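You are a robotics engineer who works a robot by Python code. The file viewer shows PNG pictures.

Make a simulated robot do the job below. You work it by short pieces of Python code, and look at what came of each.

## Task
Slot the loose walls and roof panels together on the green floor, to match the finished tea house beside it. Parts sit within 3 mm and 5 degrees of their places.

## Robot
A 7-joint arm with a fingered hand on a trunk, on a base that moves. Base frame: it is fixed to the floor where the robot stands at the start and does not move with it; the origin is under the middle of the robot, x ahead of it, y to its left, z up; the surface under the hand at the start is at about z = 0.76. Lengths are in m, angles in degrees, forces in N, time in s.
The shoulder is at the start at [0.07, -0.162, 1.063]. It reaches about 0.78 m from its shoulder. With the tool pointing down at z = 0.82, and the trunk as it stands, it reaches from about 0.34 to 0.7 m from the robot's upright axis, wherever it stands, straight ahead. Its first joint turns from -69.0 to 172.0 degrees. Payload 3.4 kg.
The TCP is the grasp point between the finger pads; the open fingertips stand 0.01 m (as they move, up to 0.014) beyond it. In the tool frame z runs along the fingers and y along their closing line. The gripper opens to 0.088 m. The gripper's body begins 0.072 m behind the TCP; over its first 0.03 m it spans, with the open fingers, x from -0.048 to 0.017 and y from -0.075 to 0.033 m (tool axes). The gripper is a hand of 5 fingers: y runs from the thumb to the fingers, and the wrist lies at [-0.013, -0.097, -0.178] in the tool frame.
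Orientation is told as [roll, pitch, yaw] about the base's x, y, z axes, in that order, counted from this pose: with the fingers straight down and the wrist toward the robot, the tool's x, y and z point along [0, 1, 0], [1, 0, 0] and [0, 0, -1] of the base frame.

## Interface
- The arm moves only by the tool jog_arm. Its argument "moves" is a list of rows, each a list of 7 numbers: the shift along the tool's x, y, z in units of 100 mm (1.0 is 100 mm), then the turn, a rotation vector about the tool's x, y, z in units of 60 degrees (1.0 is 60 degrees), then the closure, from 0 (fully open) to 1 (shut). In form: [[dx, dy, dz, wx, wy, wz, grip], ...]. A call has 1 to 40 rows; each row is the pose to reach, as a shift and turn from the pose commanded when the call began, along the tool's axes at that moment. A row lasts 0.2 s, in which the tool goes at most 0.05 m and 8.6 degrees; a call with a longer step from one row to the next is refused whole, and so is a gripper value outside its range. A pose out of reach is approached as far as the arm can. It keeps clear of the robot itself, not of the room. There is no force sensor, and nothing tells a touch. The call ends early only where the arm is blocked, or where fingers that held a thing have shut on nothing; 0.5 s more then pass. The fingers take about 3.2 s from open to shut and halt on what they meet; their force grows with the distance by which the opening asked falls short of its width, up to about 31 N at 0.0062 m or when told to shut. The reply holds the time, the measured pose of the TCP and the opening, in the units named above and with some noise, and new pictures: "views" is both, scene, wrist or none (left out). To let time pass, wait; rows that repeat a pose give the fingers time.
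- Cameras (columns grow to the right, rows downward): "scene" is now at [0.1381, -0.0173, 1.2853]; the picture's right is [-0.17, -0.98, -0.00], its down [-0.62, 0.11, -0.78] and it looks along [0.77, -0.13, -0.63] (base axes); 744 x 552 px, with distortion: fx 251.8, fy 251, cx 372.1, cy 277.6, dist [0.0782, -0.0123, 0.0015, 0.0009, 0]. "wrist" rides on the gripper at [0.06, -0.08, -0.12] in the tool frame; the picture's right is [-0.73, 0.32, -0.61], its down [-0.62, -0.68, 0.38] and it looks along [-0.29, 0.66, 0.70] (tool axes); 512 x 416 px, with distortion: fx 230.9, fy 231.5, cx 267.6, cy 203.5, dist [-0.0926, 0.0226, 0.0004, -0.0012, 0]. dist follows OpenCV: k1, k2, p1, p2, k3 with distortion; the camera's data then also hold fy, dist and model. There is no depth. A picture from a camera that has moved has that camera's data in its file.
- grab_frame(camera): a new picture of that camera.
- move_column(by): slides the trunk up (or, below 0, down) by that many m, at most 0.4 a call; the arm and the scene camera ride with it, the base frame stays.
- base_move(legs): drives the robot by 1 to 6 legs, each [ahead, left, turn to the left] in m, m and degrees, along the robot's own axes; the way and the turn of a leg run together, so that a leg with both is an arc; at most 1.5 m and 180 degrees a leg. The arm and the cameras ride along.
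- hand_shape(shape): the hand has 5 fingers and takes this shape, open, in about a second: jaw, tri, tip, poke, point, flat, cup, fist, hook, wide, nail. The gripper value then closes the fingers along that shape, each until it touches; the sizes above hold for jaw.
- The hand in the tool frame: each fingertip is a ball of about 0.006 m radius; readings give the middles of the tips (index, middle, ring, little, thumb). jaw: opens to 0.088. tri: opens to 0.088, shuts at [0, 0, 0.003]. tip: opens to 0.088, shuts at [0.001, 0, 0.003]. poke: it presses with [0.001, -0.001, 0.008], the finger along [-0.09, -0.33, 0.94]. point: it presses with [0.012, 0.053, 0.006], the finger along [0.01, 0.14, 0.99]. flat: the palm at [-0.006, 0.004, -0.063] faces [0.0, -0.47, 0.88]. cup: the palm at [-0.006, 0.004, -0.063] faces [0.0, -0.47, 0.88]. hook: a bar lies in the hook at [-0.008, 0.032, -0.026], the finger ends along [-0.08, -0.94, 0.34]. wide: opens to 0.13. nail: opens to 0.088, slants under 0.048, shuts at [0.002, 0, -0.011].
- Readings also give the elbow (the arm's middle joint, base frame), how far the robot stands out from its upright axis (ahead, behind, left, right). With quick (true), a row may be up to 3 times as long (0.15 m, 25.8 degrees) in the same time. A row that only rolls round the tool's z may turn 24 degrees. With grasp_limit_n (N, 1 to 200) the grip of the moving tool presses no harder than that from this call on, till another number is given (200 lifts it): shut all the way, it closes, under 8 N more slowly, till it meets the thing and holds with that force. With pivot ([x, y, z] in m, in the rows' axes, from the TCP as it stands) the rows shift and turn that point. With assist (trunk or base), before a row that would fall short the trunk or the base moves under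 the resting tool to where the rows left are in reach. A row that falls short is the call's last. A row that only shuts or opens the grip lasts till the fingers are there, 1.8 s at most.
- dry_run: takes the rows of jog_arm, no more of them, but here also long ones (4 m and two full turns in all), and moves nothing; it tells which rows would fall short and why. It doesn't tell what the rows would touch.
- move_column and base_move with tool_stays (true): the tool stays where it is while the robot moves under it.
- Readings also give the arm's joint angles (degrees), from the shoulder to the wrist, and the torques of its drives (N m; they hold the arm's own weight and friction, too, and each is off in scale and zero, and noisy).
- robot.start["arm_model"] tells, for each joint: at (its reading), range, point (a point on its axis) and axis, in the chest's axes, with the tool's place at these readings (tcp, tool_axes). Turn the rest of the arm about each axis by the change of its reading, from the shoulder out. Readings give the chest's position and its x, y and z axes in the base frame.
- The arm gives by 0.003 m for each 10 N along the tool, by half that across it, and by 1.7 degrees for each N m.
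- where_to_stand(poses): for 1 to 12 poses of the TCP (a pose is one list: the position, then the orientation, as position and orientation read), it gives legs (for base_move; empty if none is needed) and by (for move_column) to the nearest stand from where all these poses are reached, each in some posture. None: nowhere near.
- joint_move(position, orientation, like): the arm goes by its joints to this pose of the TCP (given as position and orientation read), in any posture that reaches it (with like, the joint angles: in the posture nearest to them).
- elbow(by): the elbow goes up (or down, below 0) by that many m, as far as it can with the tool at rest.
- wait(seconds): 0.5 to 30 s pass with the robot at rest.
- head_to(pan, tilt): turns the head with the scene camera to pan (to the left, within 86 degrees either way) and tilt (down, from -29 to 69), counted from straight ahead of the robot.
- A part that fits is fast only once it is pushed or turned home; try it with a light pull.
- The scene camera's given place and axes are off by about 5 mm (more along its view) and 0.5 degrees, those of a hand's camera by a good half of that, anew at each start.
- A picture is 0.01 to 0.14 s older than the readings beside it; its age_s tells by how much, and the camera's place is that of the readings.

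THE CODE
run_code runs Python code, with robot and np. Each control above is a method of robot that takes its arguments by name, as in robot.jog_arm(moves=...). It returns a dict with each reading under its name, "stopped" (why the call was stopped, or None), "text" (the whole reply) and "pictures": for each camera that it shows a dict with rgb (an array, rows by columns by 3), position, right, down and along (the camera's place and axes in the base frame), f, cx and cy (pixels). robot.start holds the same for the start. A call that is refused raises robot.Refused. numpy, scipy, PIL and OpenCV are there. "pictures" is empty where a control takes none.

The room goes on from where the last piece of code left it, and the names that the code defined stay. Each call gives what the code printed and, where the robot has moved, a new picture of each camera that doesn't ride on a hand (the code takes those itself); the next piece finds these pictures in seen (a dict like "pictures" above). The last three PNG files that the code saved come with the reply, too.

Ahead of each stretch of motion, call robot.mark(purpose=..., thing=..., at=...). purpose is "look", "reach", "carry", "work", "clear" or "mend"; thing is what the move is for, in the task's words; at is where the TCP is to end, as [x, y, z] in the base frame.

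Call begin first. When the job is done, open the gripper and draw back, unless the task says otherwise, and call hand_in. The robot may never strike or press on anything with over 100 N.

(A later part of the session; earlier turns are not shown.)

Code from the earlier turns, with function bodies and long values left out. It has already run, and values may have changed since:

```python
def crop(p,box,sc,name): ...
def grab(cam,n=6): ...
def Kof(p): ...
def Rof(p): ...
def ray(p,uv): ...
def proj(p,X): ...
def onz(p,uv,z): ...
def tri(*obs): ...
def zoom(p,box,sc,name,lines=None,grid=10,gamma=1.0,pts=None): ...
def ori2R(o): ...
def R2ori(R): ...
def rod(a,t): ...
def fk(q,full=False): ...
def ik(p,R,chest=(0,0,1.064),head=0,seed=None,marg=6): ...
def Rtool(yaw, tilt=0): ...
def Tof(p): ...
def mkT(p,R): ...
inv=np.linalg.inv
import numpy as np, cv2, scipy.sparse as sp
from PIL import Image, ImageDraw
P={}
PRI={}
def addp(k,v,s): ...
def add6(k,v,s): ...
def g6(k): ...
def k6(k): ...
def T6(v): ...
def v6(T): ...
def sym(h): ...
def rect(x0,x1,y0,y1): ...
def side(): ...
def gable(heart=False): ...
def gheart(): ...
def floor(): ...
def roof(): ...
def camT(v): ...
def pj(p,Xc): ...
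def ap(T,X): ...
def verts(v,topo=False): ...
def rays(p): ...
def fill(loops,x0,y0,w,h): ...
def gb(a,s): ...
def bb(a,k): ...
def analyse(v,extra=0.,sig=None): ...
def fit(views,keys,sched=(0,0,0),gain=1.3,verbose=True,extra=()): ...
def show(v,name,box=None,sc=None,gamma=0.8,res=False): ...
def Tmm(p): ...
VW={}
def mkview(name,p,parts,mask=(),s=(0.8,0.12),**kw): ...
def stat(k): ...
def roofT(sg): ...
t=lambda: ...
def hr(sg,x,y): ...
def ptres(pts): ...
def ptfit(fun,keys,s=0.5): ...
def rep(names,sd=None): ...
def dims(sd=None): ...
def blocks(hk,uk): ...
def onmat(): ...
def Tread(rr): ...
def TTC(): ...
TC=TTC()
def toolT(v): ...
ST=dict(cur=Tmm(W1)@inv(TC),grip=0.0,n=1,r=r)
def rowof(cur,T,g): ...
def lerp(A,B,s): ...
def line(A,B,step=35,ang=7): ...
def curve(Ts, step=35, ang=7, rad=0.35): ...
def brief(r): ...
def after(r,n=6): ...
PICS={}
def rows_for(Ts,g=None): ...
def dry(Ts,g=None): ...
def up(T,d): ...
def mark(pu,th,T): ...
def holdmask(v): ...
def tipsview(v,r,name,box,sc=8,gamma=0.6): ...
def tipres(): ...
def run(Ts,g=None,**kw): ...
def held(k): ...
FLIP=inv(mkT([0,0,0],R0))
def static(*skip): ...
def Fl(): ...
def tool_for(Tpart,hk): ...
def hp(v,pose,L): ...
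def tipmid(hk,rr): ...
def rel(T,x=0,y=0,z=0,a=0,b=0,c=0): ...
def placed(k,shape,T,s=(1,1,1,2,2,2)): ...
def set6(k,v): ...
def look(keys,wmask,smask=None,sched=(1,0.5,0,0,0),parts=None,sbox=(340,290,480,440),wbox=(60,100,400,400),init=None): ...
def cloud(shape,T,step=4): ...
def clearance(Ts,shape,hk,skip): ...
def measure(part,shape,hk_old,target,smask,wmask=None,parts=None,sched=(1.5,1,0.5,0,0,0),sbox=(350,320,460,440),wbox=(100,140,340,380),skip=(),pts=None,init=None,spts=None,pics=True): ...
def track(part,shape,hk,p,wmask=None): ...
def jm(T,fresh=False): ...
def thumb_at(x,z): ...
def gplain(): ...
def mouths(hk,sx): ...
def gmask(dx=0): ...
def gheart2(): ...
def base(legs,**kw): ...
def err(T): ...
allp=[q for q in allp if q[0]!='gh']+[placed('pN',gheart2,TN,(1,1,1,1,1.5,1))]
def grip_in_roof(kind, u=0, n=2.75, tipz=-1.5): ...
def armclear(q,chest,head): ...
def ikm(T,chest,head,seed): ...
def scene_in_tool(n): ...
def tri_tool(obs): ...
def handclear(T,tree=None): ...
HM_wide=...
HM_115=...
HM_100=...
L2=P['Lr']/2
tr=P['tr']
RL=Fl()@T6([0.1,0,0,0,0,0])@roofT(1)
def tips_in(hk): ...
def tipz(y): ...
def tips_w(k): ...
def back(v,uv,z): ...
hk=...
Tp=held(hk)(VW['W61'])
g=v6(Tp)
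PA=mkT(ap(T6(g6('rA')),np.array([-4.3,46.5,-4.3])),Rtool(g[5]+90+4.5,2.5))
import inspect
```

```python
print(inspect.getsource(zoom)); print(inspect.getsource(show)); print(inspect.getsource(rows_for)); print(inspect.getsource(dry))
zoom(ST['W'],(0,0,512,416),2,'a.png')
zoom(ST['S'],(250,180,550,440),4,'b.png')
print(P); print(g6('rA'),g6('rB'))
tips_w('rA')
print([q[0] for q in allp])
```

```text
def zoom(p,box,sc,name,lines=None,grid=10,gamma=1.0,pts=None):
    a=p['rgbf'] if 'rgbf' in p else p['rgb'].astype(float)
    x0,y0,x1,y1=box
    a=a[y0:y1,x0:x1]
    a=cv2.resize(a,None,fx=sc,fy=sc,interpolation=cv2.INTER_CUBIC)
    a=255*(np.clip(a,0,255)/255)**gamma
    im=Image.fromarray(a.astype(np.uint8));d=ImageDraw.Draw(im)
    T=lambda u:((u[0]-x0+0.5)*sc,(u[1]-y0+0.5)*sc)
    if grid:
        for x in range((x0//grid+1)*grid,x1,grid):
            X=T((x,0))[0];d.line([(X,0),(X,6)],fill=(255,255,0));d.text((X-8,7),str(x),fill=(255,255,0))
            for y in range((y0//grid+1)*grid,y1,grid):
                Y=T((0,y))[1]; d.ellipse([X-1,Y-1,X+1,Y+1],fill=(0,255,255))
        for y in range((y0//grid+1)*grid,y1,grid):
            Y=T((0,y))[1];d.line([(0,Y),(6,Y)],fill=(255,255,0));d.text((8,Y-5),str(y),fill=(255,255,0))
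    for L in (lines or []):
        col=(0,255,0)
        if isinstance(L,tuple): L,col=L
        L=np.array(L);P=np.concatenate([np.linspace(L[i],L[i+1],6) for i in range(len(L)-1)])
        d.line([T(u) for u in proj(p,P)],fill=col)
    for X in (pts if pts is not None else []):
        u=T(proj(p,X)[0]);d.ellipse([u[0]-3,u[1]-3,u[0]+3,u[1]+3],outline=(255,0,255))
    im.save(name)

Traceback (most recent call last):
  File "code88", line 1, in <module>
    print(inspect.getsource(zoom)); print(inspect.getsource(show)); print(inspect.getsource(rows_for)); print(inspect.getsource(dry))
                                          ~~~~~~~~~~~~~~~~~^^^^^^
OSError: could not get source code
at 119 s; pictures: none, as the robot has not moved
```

```python
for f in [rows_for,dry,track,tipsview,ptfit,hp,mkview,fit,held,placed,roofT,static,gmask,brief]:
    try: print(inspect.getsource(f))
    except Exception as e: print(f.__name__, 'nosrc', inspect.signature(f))
zoom(ST['W'],(0,0,512,416),2,'a.png',grid=50)
zoom(ST['S'],(250,180,550,440),4,'b.png',grid=20)
print(P); print(g6('rA'),g6('rB'))
tips_w('rA')
print([q[0] for q in allp])
```

```text
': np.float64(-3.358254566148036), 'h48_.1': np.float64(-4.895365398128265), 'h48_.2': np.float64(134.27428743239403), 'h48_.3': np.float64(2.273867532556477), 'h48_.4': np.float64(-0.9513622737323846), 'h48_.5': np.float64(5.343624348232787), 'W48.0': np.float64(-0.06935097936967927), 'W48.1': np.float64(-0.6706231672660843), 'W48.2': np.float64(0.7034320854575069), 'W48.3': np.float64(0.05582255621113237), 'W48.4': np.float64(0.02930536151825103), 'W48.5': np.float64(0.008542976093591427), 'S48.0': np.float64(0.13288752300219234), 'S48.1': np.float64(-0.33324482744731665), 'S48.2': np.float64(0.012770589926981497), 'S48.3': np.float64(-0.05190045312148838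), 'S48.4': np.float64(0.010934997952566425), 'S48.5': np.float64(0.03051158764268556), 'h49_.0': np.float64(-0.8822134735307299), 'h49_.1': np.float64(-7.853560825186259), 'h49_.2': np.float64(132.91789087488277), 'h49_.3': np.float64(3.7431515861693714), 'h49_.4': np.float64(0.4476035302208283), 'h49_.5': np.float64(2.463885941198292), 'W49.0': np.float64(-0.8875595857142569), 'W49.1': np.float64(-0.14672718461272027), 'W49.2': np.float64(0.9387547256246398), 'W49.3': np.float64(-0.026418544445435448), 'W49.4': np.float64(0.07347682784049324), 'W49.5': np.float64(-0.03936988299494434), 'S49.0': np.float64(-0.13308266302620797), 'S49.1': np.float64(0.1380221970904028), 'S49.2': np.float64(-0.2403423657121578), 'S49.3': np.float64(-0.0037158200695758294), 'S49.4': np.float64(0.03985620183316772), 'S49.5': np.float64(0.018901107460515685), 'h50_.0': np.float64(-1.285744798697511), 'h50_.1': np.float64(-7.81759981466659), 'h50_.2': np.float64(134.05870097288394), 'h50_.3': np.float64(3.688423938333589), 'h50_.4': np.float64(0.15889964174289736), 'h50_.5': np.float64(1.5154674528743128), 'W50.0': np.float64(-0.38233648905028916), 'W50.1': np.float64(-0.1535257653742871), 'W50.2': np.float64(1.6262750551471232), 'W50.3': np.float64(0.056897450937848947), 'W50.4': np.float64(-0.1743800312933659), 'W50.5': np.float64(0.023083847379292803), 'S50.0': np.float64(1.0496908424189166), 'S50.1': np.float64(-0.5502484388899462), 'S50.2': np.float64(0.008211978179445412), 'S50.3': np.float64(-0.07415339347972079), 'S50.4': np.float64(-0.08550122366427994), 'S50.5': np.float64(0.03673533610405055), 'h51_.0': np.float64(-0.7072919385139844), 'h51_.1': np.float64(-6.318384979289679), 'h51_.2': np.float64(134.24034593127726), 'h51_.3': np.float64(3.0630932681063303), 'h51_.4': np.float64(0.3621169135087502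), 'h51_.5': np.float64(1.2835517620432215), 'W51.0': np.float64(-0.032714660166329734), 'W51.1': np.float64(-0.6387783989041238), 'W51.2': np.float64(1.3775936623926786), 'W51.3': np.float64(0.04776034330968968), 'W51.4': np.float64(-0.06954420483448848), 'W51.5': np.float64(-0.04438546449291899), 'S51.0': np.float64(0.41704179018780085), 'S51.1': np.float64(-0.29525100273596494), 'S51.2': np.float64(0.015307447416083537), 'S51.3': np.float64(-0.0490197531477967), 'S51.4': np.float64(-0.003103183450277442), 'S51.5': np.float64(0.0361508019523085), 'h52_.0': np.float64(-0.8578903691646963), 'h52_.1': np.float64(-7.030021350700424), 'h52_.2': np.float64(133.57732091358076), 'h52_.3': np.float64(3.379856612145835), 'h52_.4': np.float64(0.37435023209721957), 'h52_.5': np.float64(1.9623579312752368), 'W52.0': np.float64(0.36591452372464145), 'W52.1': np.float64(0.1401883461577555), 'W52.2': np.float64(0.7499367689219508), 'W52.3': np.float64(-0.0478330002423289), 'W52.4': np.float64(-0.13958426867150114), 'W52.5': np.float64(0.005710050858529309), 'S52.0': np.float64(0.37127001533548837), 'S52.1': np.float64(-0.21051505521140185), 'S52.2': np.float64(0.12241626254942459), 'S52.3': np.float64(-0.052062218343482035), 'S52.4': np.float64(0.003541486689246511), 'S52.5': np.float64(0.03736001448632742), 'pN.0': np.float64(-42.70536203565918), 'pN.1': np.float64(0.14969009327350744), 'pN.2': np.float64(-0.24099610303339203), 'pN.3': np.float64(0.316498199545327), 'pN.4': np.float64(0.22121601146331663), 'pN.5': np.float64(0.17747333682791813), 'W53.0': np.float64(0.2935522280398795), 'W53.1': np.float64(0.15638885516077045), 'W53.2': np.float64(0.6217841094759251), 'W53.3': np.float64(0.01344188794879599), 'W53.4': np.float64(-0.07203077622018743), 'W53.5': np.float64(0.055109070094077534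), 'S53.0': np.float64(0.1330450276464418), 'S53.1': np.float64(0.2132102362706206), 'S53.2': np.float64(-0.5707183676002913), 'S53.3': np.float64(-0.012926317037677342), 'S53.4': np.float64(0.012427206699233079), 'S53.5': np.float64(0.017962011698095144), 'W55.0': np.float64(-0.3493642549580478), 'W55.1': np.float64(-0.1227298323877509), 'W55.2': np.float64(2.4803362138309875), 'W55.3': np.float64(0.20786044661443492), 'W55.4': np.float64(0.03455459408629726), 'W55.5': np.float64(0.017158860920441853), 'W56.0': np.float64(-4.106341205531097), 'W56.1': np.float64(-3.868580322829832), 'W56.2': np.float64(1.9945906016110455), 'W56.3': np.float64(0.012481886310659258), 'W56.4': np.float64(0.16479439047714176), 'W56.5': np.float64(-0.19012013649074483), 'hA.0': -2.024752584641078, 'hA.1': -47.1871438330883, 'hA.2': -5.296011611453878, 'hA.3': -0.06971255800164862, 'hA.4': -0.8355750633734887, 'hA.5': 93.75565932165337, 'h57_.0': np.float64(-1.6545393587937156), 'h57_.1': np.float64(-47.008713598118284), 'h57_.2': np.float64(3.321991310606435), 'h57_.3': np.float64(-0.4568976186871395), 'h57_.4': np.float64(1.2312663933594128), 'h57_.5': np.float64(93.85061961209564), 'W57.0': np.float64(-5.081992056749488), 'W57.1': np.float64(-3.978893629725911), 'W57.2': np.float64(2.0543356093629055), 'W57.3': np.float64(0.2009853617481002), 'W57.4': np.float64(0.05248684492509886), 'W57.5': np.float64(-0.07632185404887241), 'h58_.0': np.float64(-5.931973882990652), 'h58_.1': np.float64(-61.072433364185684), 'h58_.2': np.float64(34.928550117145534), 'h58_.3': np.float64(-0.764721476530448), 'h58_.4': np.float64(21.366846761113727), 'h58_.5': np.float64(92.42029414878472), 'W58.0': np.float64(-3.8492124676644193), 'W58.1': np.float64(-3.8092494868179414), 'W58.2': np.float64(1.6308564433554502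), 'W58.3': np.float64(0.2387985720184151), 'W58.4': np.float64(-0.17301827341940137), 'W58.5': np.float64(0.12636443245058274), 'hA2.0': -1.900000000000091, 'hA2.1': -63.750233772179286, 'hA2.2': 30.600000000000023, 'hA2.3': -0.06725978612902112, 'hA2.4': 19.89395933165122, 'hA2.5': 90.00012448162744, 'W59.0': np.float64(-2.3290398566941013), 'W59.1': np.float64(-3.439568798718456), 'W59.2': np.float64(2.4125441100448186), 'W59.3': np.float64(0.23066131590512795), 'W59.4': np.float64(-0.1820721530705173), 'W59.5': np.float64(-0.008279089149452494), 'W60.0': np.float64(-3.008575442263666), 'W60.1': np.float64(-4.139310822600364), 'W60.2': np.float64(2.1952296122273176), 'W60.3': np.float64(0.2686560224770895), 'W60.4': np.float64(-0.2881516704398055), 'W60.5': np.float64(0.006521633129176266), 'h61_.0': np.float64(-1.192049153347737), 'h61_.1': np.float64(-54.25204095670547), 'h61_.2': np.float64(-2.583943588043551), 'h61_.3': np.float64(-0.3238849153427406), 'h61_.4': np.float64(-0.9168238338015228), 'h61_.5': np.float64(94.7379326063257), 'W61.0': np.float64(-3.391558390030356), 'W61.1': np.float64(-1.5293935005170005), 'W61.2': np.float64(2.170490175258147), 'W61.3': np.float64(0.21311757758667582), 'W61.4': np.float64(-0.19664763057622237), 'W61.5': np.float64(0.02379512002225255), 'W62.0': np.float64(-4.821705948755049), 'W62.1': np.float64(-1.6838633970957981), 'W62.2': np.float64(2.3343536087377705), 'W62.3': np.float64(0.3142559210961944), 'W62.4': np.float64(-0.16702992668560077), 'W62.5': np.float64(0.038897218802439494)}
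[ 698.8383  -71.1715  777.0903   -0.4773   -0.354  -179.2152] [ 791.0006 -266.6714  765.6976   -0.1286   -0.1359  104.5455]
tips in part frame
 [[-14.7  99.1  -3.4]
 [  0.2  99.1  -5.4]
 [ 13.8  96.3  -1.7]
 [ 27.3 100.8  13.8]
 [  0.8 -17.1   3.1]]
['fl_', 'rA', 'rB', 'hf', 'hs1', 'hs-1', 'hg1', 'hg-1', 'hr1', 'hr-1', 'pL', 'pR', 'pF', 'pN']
at 119 s; pictures: a.png, b.png
```

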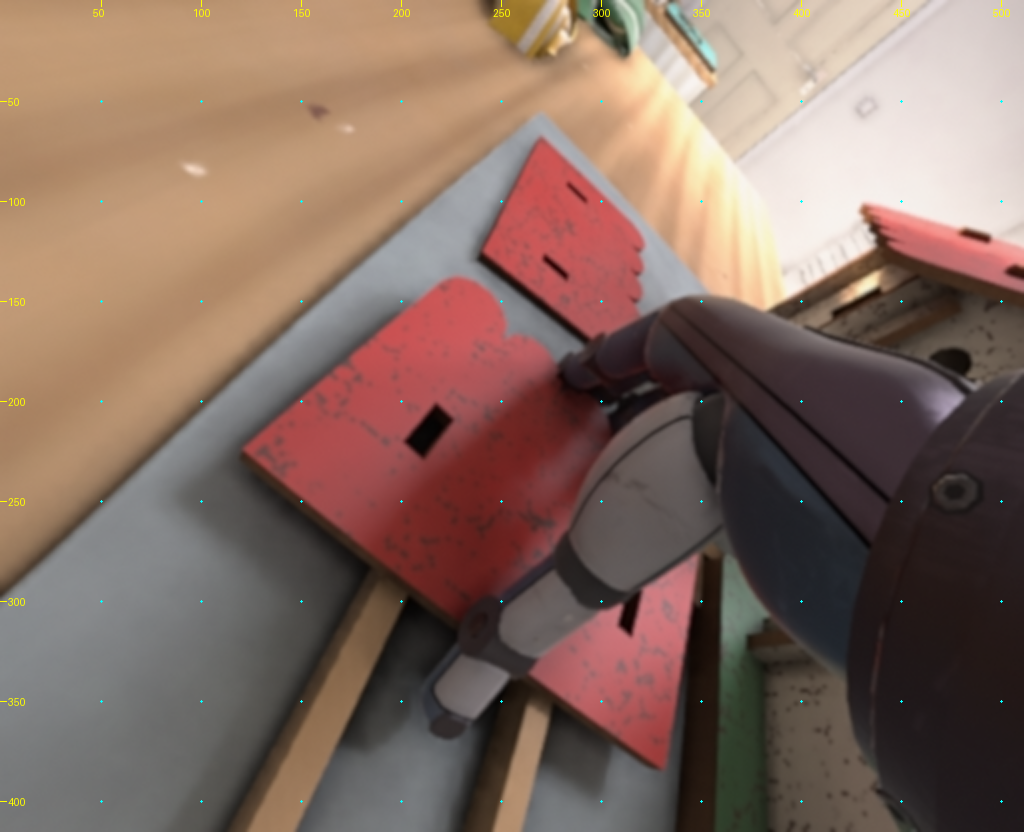

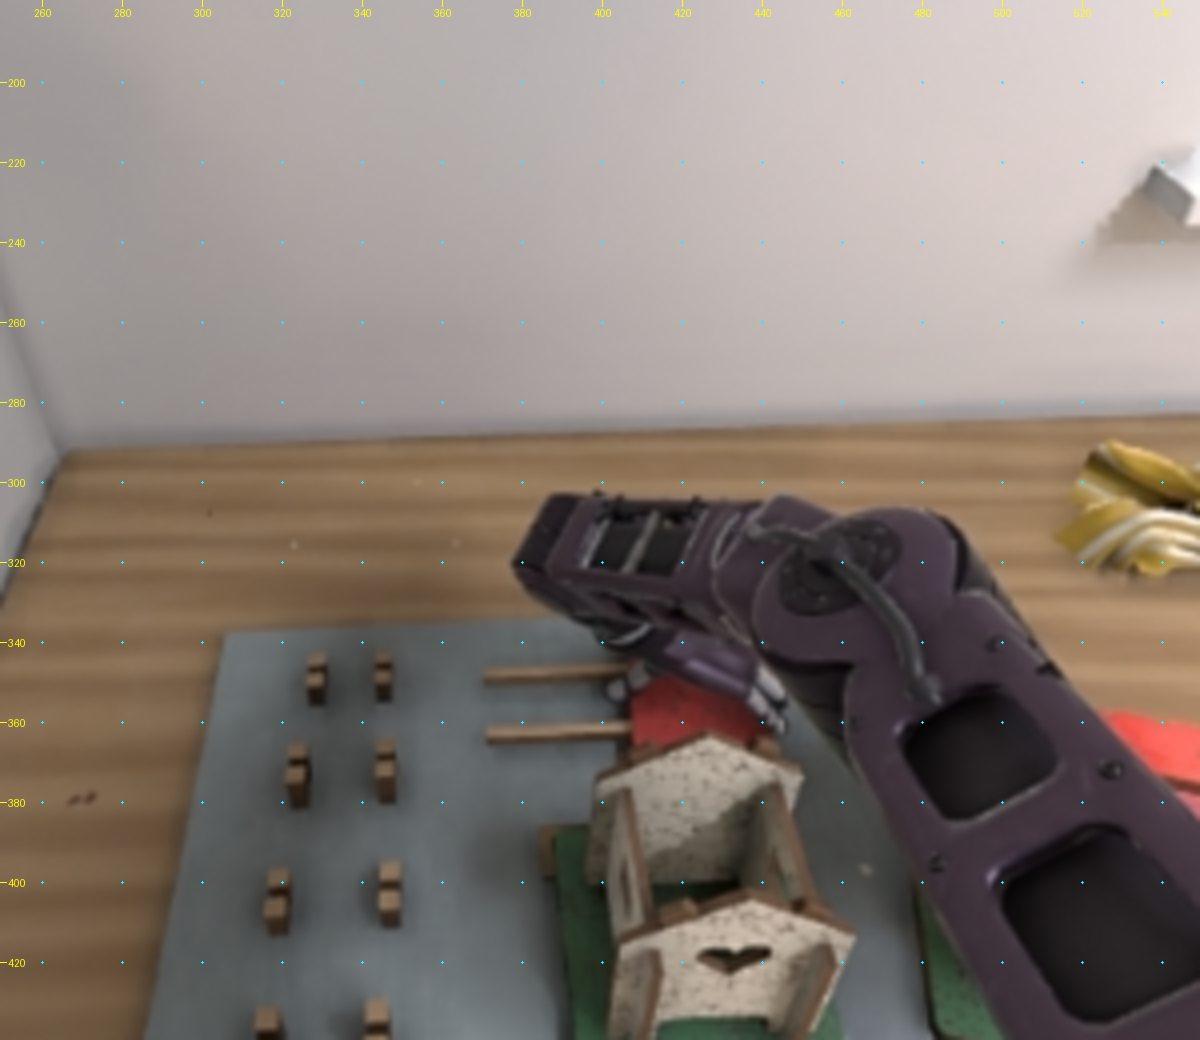

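```python
for n in range(54,63):
    r=PICS[n][2];print(n,r['time'],r['shape'],r['finger_gap'],r['position'],r['orientation']);print('   ',(np.array(r['fingertips'])*1000).round(1).tolist())
ims=[]
for n in (56,57,58,61):
    zoom(PICS[n][0],(100,120,400,400),2,'t.png',grid=50,gamma=0.7);ims.append(np.array(Image.open('t.png')))
Image.fromarray(np.vstack([np.hstack(ims[:2]),np.hstack(ims[2:])])).save('a.png')
import os;os.remove('t.png')
```

```text
54 98.8 tri 0.0598 [0.5612, -0.0311, 0.9919] [-0.4, -3.2, 13.9]
    [[7.2, 37.0, 2.7], [-6.4, 36.2, 3.1], [-21.2, -6.3, -47.2], [-30.4, -6.7, -51.7], [0.2, -36.9, 1.4]]
55 102.4 wide 0.1284 [0.5614, -0.0318, 0.9911] [-0.4, -3.2, 13.9]
    [[4.9, 69.5, -12.3], [-8.7, 69.2, -8.4], [-22.8, 63.1, -9.6], [-39.0, 55.3, -22.0], [-0.7, -70.4, -11.0]]
56 105.8 wide 0.1153 [0.7088, -0.1368, 0.8122] [0.0, -0.1, -82.9]
    [[4.4, 62.2, -5.3], [-8.3, 61.1, -3.4], [-24.4, 63.3, -8.0], [-37.1, 59.0, -24.9], [0.2, -63.3, -7.2]]
57 108.7 wide 0.0803 [0.7081, -0.1324, 0.7825] [0.1, 0.2, -82.7]
    [[6.2, 48.6, 3.2], [-12.0, 50.8, 3.7], [-22.0, 47.4, -0.3], [-36.4, 43.9, -14.2], [0.1, -51.1, 0.7]]
58 109.7 wide 0.0321 [0.7077, -0.1358, 0.8126] [0.5, 0.8, -82.7]
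    [[5.3, 24.9, 3.3], [-10.2, 27.4, 2.6], [-23.0, 35.9, 1.9], [-35.6, 27.2, -10.7], [0.1, -9.1, -1.1]]
59 114.1 wide 0.1114 [0.7024, -0.1077, 0.7703] [-0.5, -0.3, -82.8]
    [[5.2, 60.5, -5.3], [-9.2, 62.0, -3.3], [-23.1, 61.4, -7.2], [-35.7, 57.3, -23.1], [0.3, -61.7, -5.8]]
60 115.4 wide 0.1114 [0.7043, -0.1307, 0.7721] [-0.5, -0.4, -82.8]
    [[5.2, 60.5, -5.3], [-9.2, 62.0, -3.3], [-23.1, 61.4, -7.2], [-36.7, 57.9, -23.8], [0.3, -61.7, -5.8]]
61 117.9 wide 0.1016 [0.702, -0.1276, 0.7772] [0.0, -1.3, -84.4]
    [[4.9, 48.7, 2.5], [-8.7, 45.7, 3.3], [-22.8, 43.1, -0.1], [-37.3, 47.8, -16.3], [1.1, -62.9, -6.6]]
62 118.9 wide 0.1074 [0.7002, -0.12, 0.7769] [0.0, -2.4, -84.4]
    [[5.6, 49.8, 1.9], [-9.3, 48.4, 3.7], [-22.6, 44.6, -0.3], [-36.3, 48.7, -15.7], [0.4, -66.9, -10.7]]
at 119 s; pictures: a.png
```

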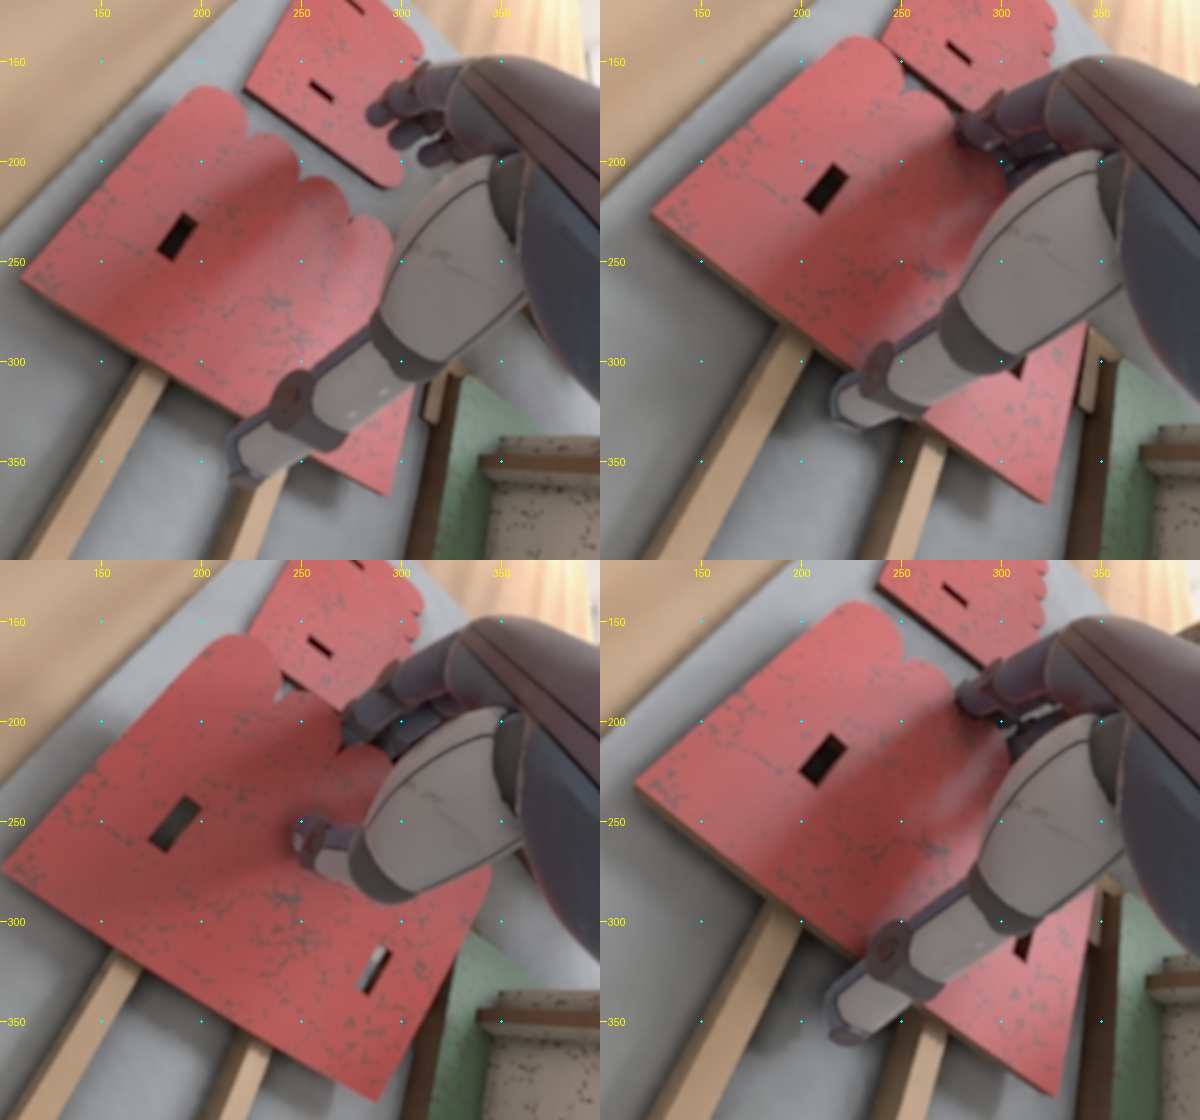

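```python
from scipy.optimize import least_squares
Tct=inv(T6(g6('wrist')))@inv(TC)
def tool_pt(p,uv,x):
    f=lambda a:pj(p,ap(Tct,np.array([[x,a[0],a[1]]])))[0]-uv
    return least_squares(f,[-45,-15]).x
for n,uv in [(56,(246,320)),(57,(239,305)),(61,(237.5,314)),(62,(239,312.5))]:
    tip=np.array(PICS[n][2]['fingertips'][4])*1000
    for x in (5,8,11):
        a=tool_pt(PICS[n][0],np.array(uv),x);d=tip[1:]-a;print(n,x,a.round(1),tip,'len',np.hypot(*d).round(1),'slant',np.degrees(np.arctan2(-d[0],d[1])).round(1))
ims=[]
for n in (55,56,57,60,61,62):
    tipsview(dict(p=PICS[n][0]),PICS[n][2],'t.png',np.array([195,270,285,380]),sc=5);ims.append(np.array(Image.open('t.png')))
Image.fromarray(np.vstack([np.hstack(ims[:3]),np.hstack(ims[3:])])).save('a.png');os.remove('t.png')
```

```text
56 5 [-54.8 -24.1] [  0.2 -63.3  -7.2] len 19.0 slant 26.7
56 8 [-56.3 -29.4] [  0.2 -63.3  -7.2] len 23.3 slant 17.5
56 11 [-57.8 -34.7] [  0.2 -63.3  -7.2] len 28.0 slant 11.2
57 5 [-47.1 -12.4] [  0.1 -51.1   0.7] len 13.7 slant 17.2
57 8 [-49.  -18.3] [  0.1 -51.1   0.7] len 19.1 slant 6.2
57 11 [-51.  -24.3] [  0.1 -51.1   0.7] len 25.0 slant 0.2
61 5 [-51.7 -14.6] [  1.1 -62.9  -6.6] len 13.8 slant 54.5
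61 8 [-53.4 -20.4] [  1.1 -62.9  -6.6] len 16.8 slant 34.5
61 11 [-55.1 -26.2] [  1.1 -62.9  -6.6] len 21.1 slant 21.6
62 5 [-51.  -15.4] [  0.4 -66.9 -10.7] len 16.6 slant 73.5
62 8 [-52.8 -21.2] [  0.4 -66.9 -10.7] len 17.6 slant 53.5
62 11 [-54.5 -26.9] [  0.4 -66.9 -10.7] len 20.4 slant 37.3
at 119 s; pictures: a.png
```

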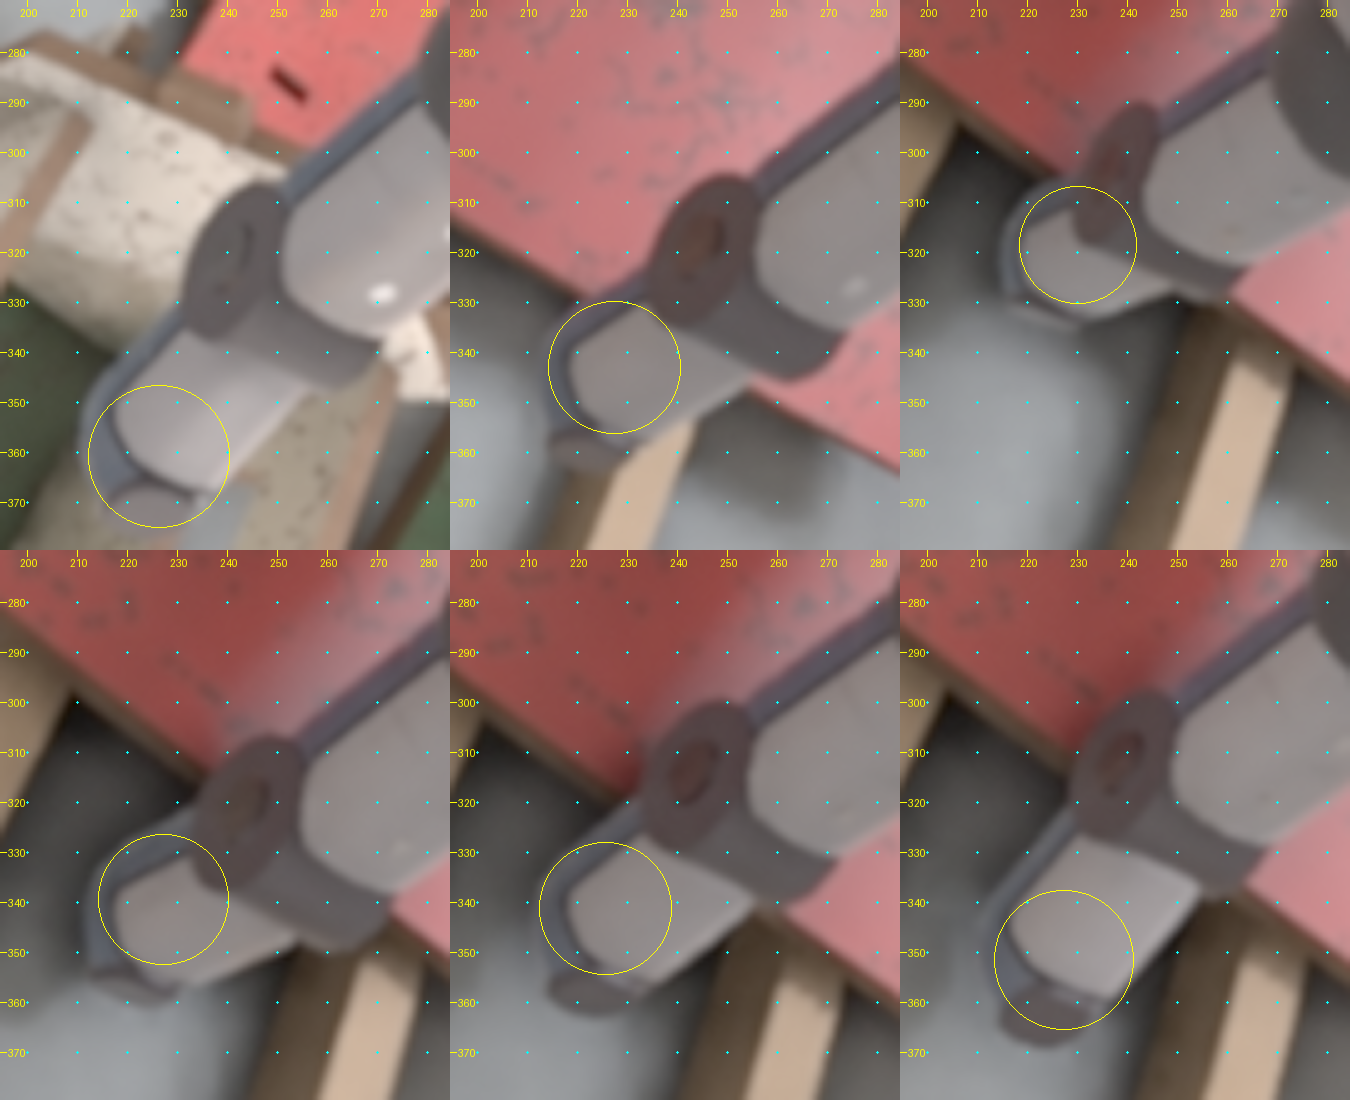

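```python
TA=T6(g6('rA'))
print(v6(inv(TA)@ST['cur']).round(2))
pos=ap(TA,np.array([[-4.7,45.5,-1.0]]))[0]
Tg=mkT(pos,Rtool(-84.5,0.6))
Tu=up(ST['cur'],3.5)
Ts=[Tu,Tu,lerp(Tu,Tg,0.5),Tg]
dry(Ts,[0.13,0.06,0,0])
mark('mend','roof panel',Tg)
r=run(Ts,[0.13,0.06,0,0])
print((np.array(r['fingertips'])*1000).round(1),r['joint angles'])
look(['rA'],HM_wide,init=[-4.5,-2,2.2],sched=(1.5,1,0.5,0,0,0,0));tips_w('rA');print(v6(inv(T6(g6('rA')))@ST['cur']).round(2))
```

```text
[  -5.31   50.16   -2.58  177.04   -0.45 -174.97]
every row is in reach
fingertips at the last pose, as now bent (base frame): [[0.71, -0.164, 0.776], [0.696, -0.163, 0.775], [0.682, -0.162, 0.778], [0.669, -0.166, 0.794], [0.694, -0.048, 0.786]]
stopped None | pos [0.6995, -0.1152, 0.7764] [-0.2, -0.7, -84.6] gap 0.1294 
 q [73.4, 15.5, -123.0, 43.7, 77.1, -79.2, 139.2] tau [14.71, 1.46, 2.31, -1.45, -0.33, -0.48, 0.17] chest [0.1015, -0.0157, 1.2092] 
 tips [[0.0053, 0.0708, -0.0121], [-0.01, 0.0715, -0.011], [-0.0233, 0.0712, -0.0143], [-0.0374, 0.0651, -0.0303], [-0.0004, -0.0713, -0.0128]]
view 63 tool [ 701.  -114.3  777.9] [ -0.24  -0.63 -84.62]
[[  5.3  70.8 -12.1]
 [-10.   71.5 -11. ]
 [-23.3  71.2 -14.3]
 [-37.4  65.1 -30.3]
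 [ -0.4 -71.3 -12.8]] [73.4, 15.5, -123.0, 43.7, 77.1, -79.2, 139.2]
0 [7.8] max step W63.2 0.06
W63 [-3.15 -2.58  2.91  0.17 -0.26  0.09] [0.08 0.11 0.11 0.02 0.02 0.01]
rA [ 698.29  -69.49  777.29   -0.66   -0.21 -178.46] [0.08 0.11 0.15 0.09 0.08 0.04]
tool [ 705.11 -116.68  774.64] [  0.05  -0.62 -84.48] cmd-tool [-5.77  2.54  3.47]
tips in part frame
 [[-15.2 117.1  10.1]
 [  0.  118.9   9. ]
 [ 13.3 119.5  12.2]
 [ 27.9 114.   28. ]
 [  0.4 -24.2   7.6]]
[  -5.56   47.38   -2.09  178.71   -0.21 -176.01]
at 121 s; pictures: scene, a.png
```

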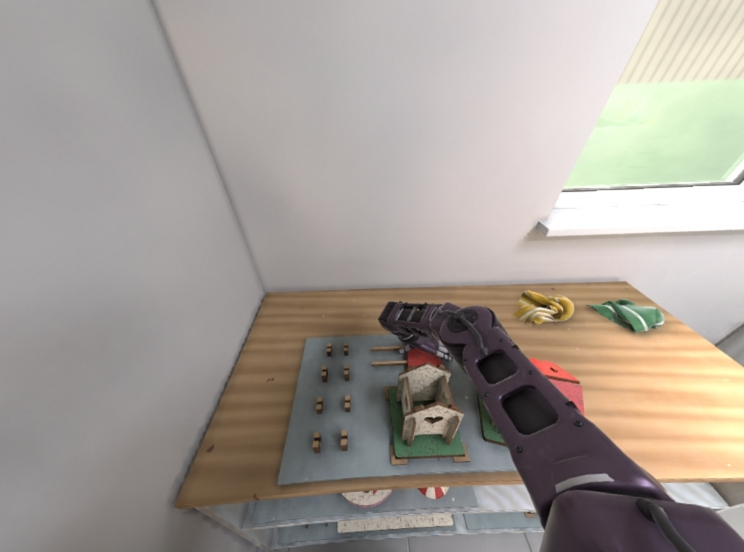

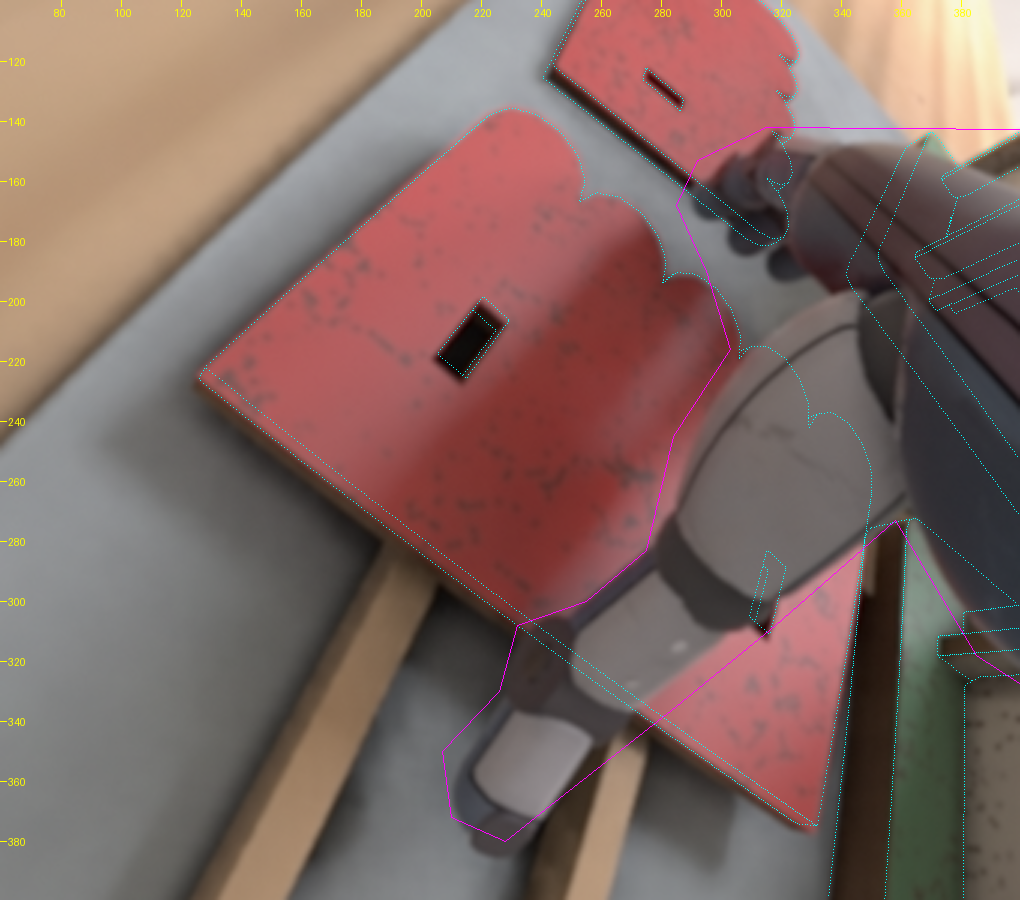

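```python
v=VW['W63'];g0=g6('rA').copy();w0=g6('W63').copy();res=[]
print([PRI[k] for k in k6('rA')])
for dy,dz in[(0,0),(1,0),(2,0),(1,-1),(0,-1.5)]:
    set6('rA',g0+[0,dy,dz,0,0,0]);set6('W63',w0)
    fit([v],k6('W63')+k6('rA'),sched=(1,0.5,0,0,0,0),gain=1.2,verbose=False)
    e=analyse(v)['rms'];res.append((e,g6('rA').copy(),g6('W63').copy()));print(round(e,2),g6('rA').round(2),g6('W63').round(2),v6(inv(T6(g6('rA')))@toolT(v)).round(2))
b=min(res,key=lambda a:a[0]);set6('rA',b[1]);set6('W63',b[2]);ST['cur']=toolT(v);tips_w('rA')
show(v,'a.png',box=(110,120,360,390),sc=4)
zoom(ST['W'],(110,190,250,330),8,'b.png',gamma=0.6)
```

```text
[(700.2060066376721, 5.0), (-74.69235666331599, 5.0), (777.2, 0.5), (0.0, 1.0), (0.0, 1.0), (-178.87881264516372, 3.0)]
7.75 [ 698.33  -69.42  777.31   -0.65   -0.21 -178.47] [-3.16 -2.57  2.84  0.17 -0.26  0.1 ] [  -5.56   47.38   -2.08  178.72   -0.22 -176.01]
6.51 [ 698.21  -67.71  777.19    0.12    0.01 -178.33] [-3.15 -2.57  2.83  0.17 -0.27  0.1 ] [  -5.5    49.07   -2.63  179.51   -0.05 -176.15]
6.52 [ 698.21  -67.7   777.21    0.11    0.03 -178.33] [-3.15 -2.57  2.84  0.17 -0.26  0.1 ] [  -5.5    49.09   -2.65  179.5    -0.03 -176.15]
6.51 [ 698.21  -67.7   777.21    0.11    0.02 -178.33] [-3.14 -2.57  2.83  0.17 -0.27  0.1 ] [  -5.5    49.09   -2.64  179.5    -0.04 -176.15]
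8.06 [ 698.36  -69.14  777.26   -0.51   -0.21 -178.52] [-3.15 -2.56  2.82  0.17 -0.27  0.1 ] [  -5.57   47.64   -2.14  178.86   -0.23 -175.96]
tips in part frame
 [[-15.  119.    8.6]
 [  0.2 120.7   7.5]
 [ 13.5 121.3  10.8]
 [ 28.  116.   26.7]
 [  0.2 -22.4   8.1]]
at 121 s; pictures: a.png, b.png
```

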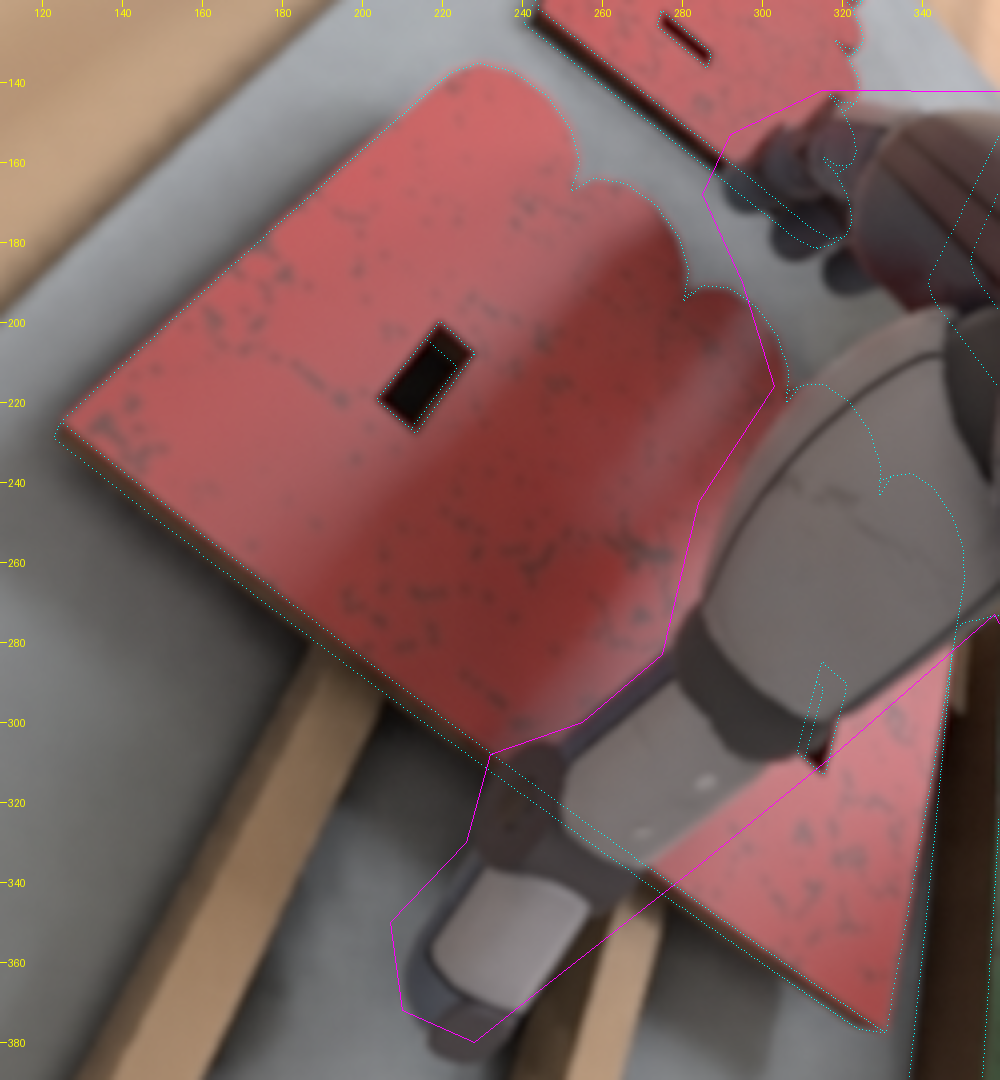

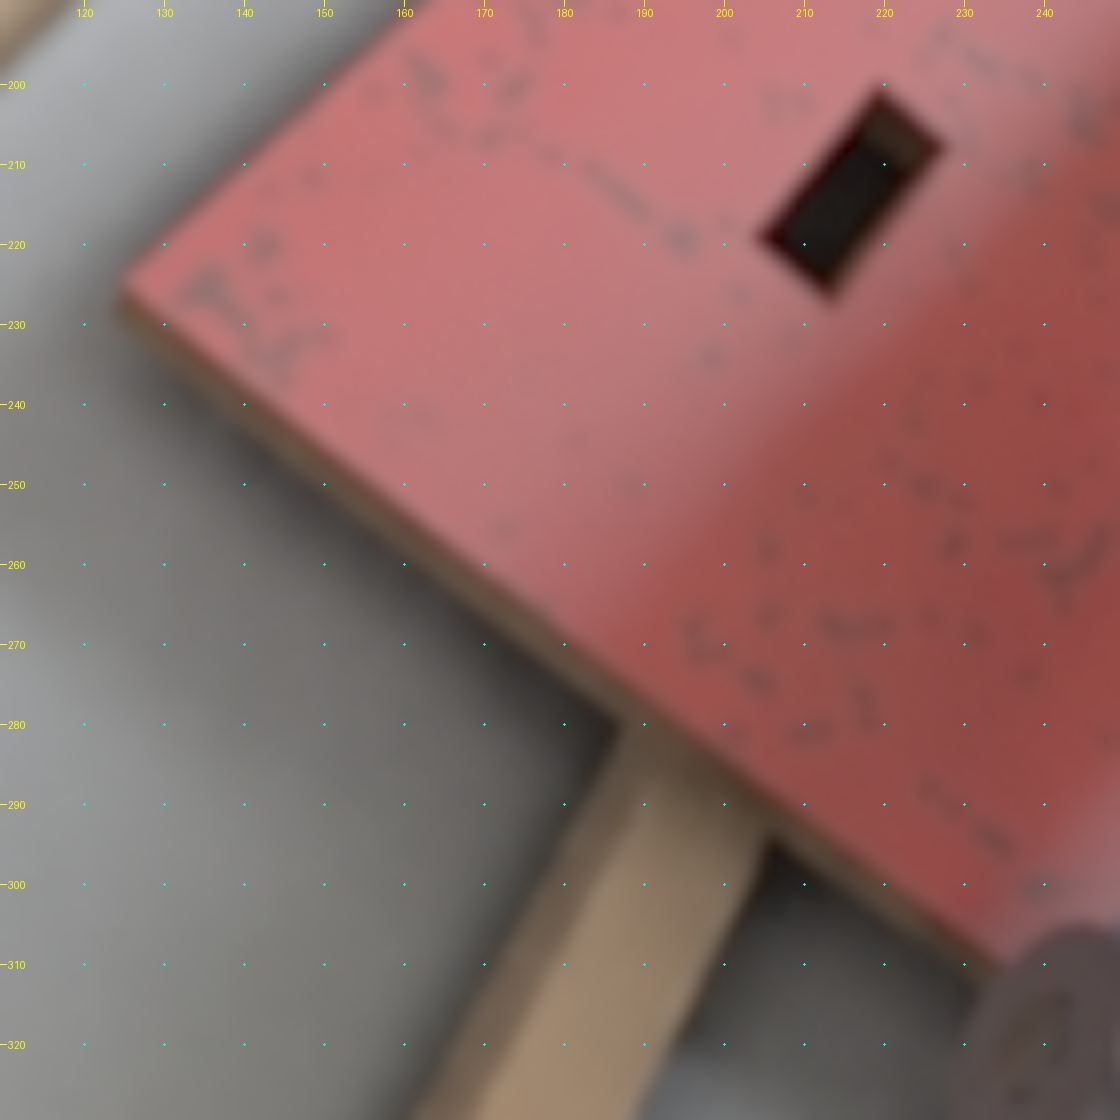

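```python
TA=T6(g6('rA'));Tg=ST['cur'].copy();Tg[:3,3]=ap(TA,np.array([[-5.2,45.3,-2.6]]))[0]
mark('reach','roof panel',Tg)
r=run([Tg,Tg,Tg,Tg],[0.03,0.08,1,1],grasp_limit_n=7)
print(r['time'])
look(['rA'],HM_100,init=g6('W63'),sched=(1.5,1,0.5,0,0,0,0));tips_w('rA');print(v6(inv(T6(g6('rA')))@ST['cur']).round(2))
zoom(ST['W'],(180,150,340,370),5,'b.png',gamma=0.6)
```

```text
stopped None | pos [0.7005, -0.1115, 0.7782] [-0.1, -0.7, -84.6] gap 0.0916 
 q [73.4, 15.1, -122.8, 43.5, 77.1, -79.5, 139.2] tau [11.99, 0.43, 1.86, -1.71, -0.23, -0.13, 0.1] chest [0.1009, -0.0155, 1.2092] 
 tips [[0.005, 0.0506, 0.0021], [-0.0098, 0.052, 0.0031], [-0.0232, 0.0541, -0.0023], [-0.0364, 0.0434, -0.0138], [-0.0002, -0.0522, -0.0001]]
view 64 tool [ 699.6 -111.2  779.7] [ -0.16  -0.5  -84.65]
124.1
0 [6.4] max step W64.2 0.07
W64 [-4.4  -2.    1.56  0.33 -0.27  0.01] [0.08 0.11 0.11 0.02 0.02 0.01]
rA [ 697.9   -65.31  777.04    0.2    -0.09 -178.5 ] [0.08 0.11 0.13 0.09 0.06 0.04]
tool [ 704.74 -112.21  776.53] [  0.13  -0.58 -84.36] cmd-tool [-5.78  1.84  1.6 ]
tips in part frame
 [[-13.7  96.9  -3.9]
 [  0.9  99.4  -5. ]
 [ 14.2 102.4   0.4]
 [ 28.1  92.6  11.8]
 [ -1.1  -5.2  -2.4]]
[  -5.6    47.07   -0.67  179.62   -0.23 -175.86]
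at 124 s; pictures: scene, a.png, b.png
```

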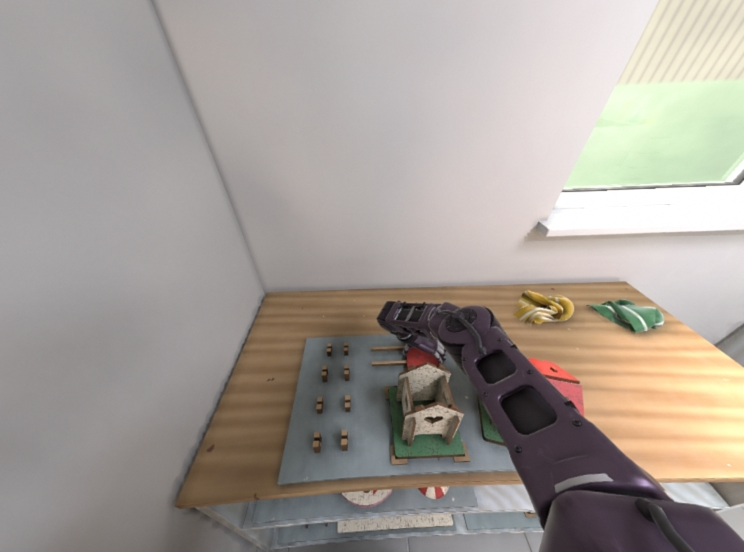

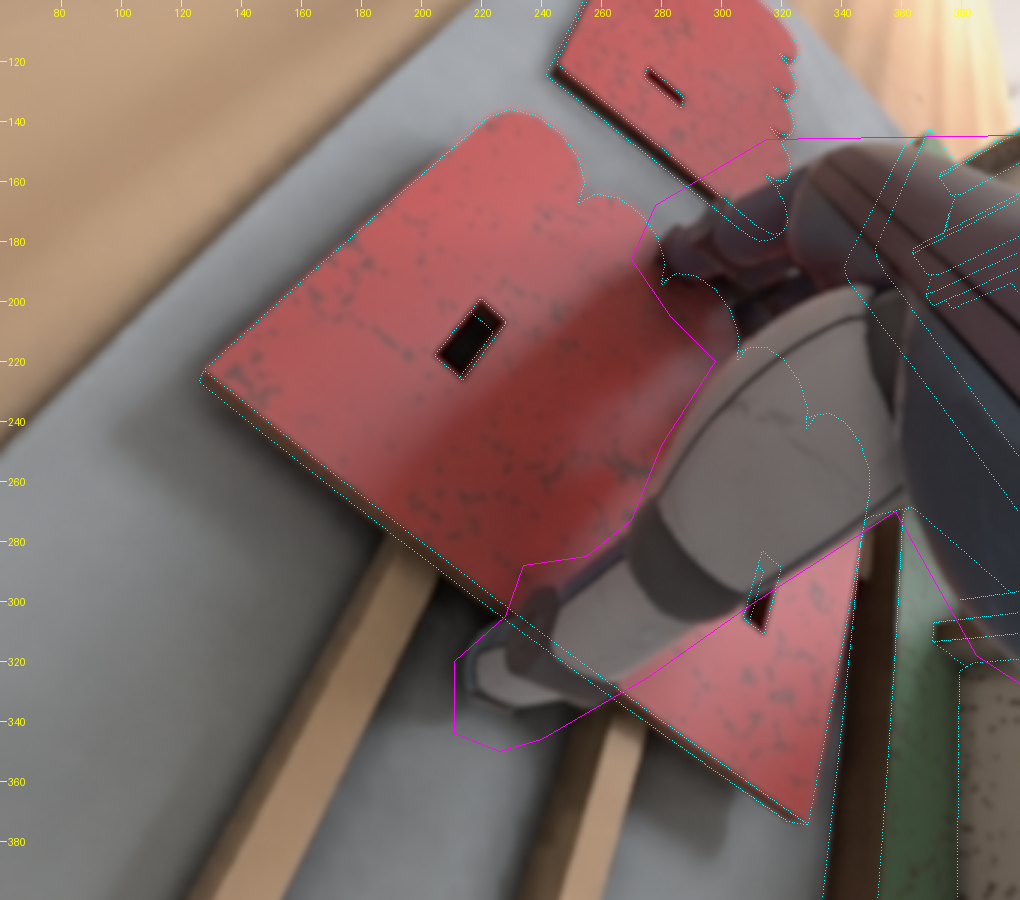

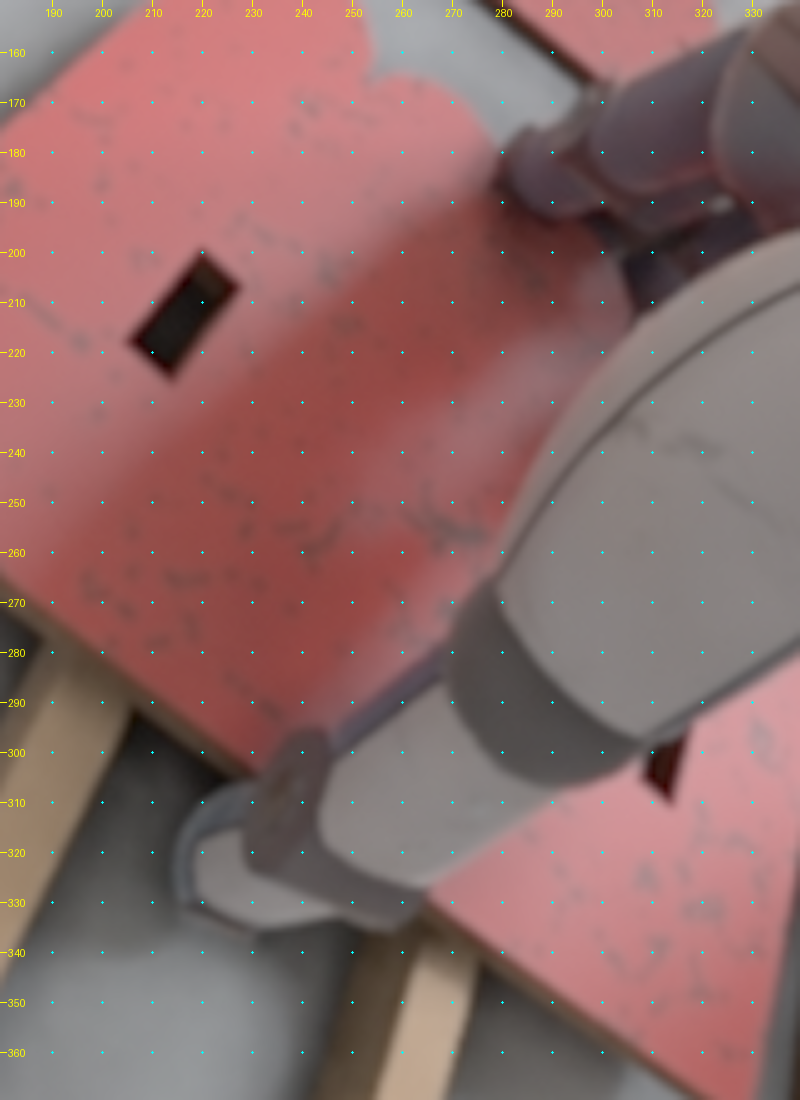

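```python
add6('hA',v6(inv(ST['cur'])@T6(g6('rA'))@inv(FLIP)),[4]*6);print(g6('hA').round(2))
T0=ST['cur'].copy();Tg=up(T0,13);Tg[1,3]-=1.0
mark('carry','roof panel',tool_for(RL,'hA'))
r=run([up(T0,2),lerp(T0,Tg,0.4),lerp(T0,Tg,0.7),Tg])
hk=measure('rA',roof,'hA',T6(g6('rA')),None,wmask=HM_100,init=g6('W64'),wbox=(110,120,360,390));tips_in(hk)
```

```text
[ -2.19 -47.34  -0.99  -0.26  -0.36  94.14]
stopped None | pos [0.7001, -0.1136, 0.7898] [-0.3, -0.7, -84.7] gap 0.0896 
 q [76.0, 16.3, -125.2, 47.4, 79.0, -79.8, 140.8] tau [14.16, 0.4, 2.44, -1.93, -0.33, -0.43, 0.09] chest [0.1016, -0.0156, 1.2097] 
 tips [[0.0059, 0.0503, 0.0023], [-0.0091, 0.051, 0.0027], [-0.0222, 0.0528, -0.0018], [-0.0364, 0.0434, -0.0138], [-0.0006, -0.0536, 0.0003]]
view 65 tool [ 698.2 -112.4  790.4] [ -0.32  -0.53 -84.7 ]
0 [7.8] max step h65_.2 0.05
W65 [-4.95 -3.84  1.92  0.25 -0.26  0.17] [0.09 0.13 0.11 0.03 0.02 0.01]
h65_ [ -2.23 -47.9   -0.3   -2.63  -0.4   94.54] [0.04 0.04 0.1  0.07 0.08 0.03]
part vs target [-0.09  1.62 10.02 -0.01 -2.45 -0.6 ] cmd-tool [-5.76  3.02  3.87]
tips in part frame
 [[-15.5  97.   -2.7]
 [ -0.6  98.9  -3.8]
 [ 12.5 101.7   0.1]
 [ 27.9  93.4  11.4]
 [ -0.7  -6.1  -2.1]]
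at 125 s; pictures: scene, a.png
```

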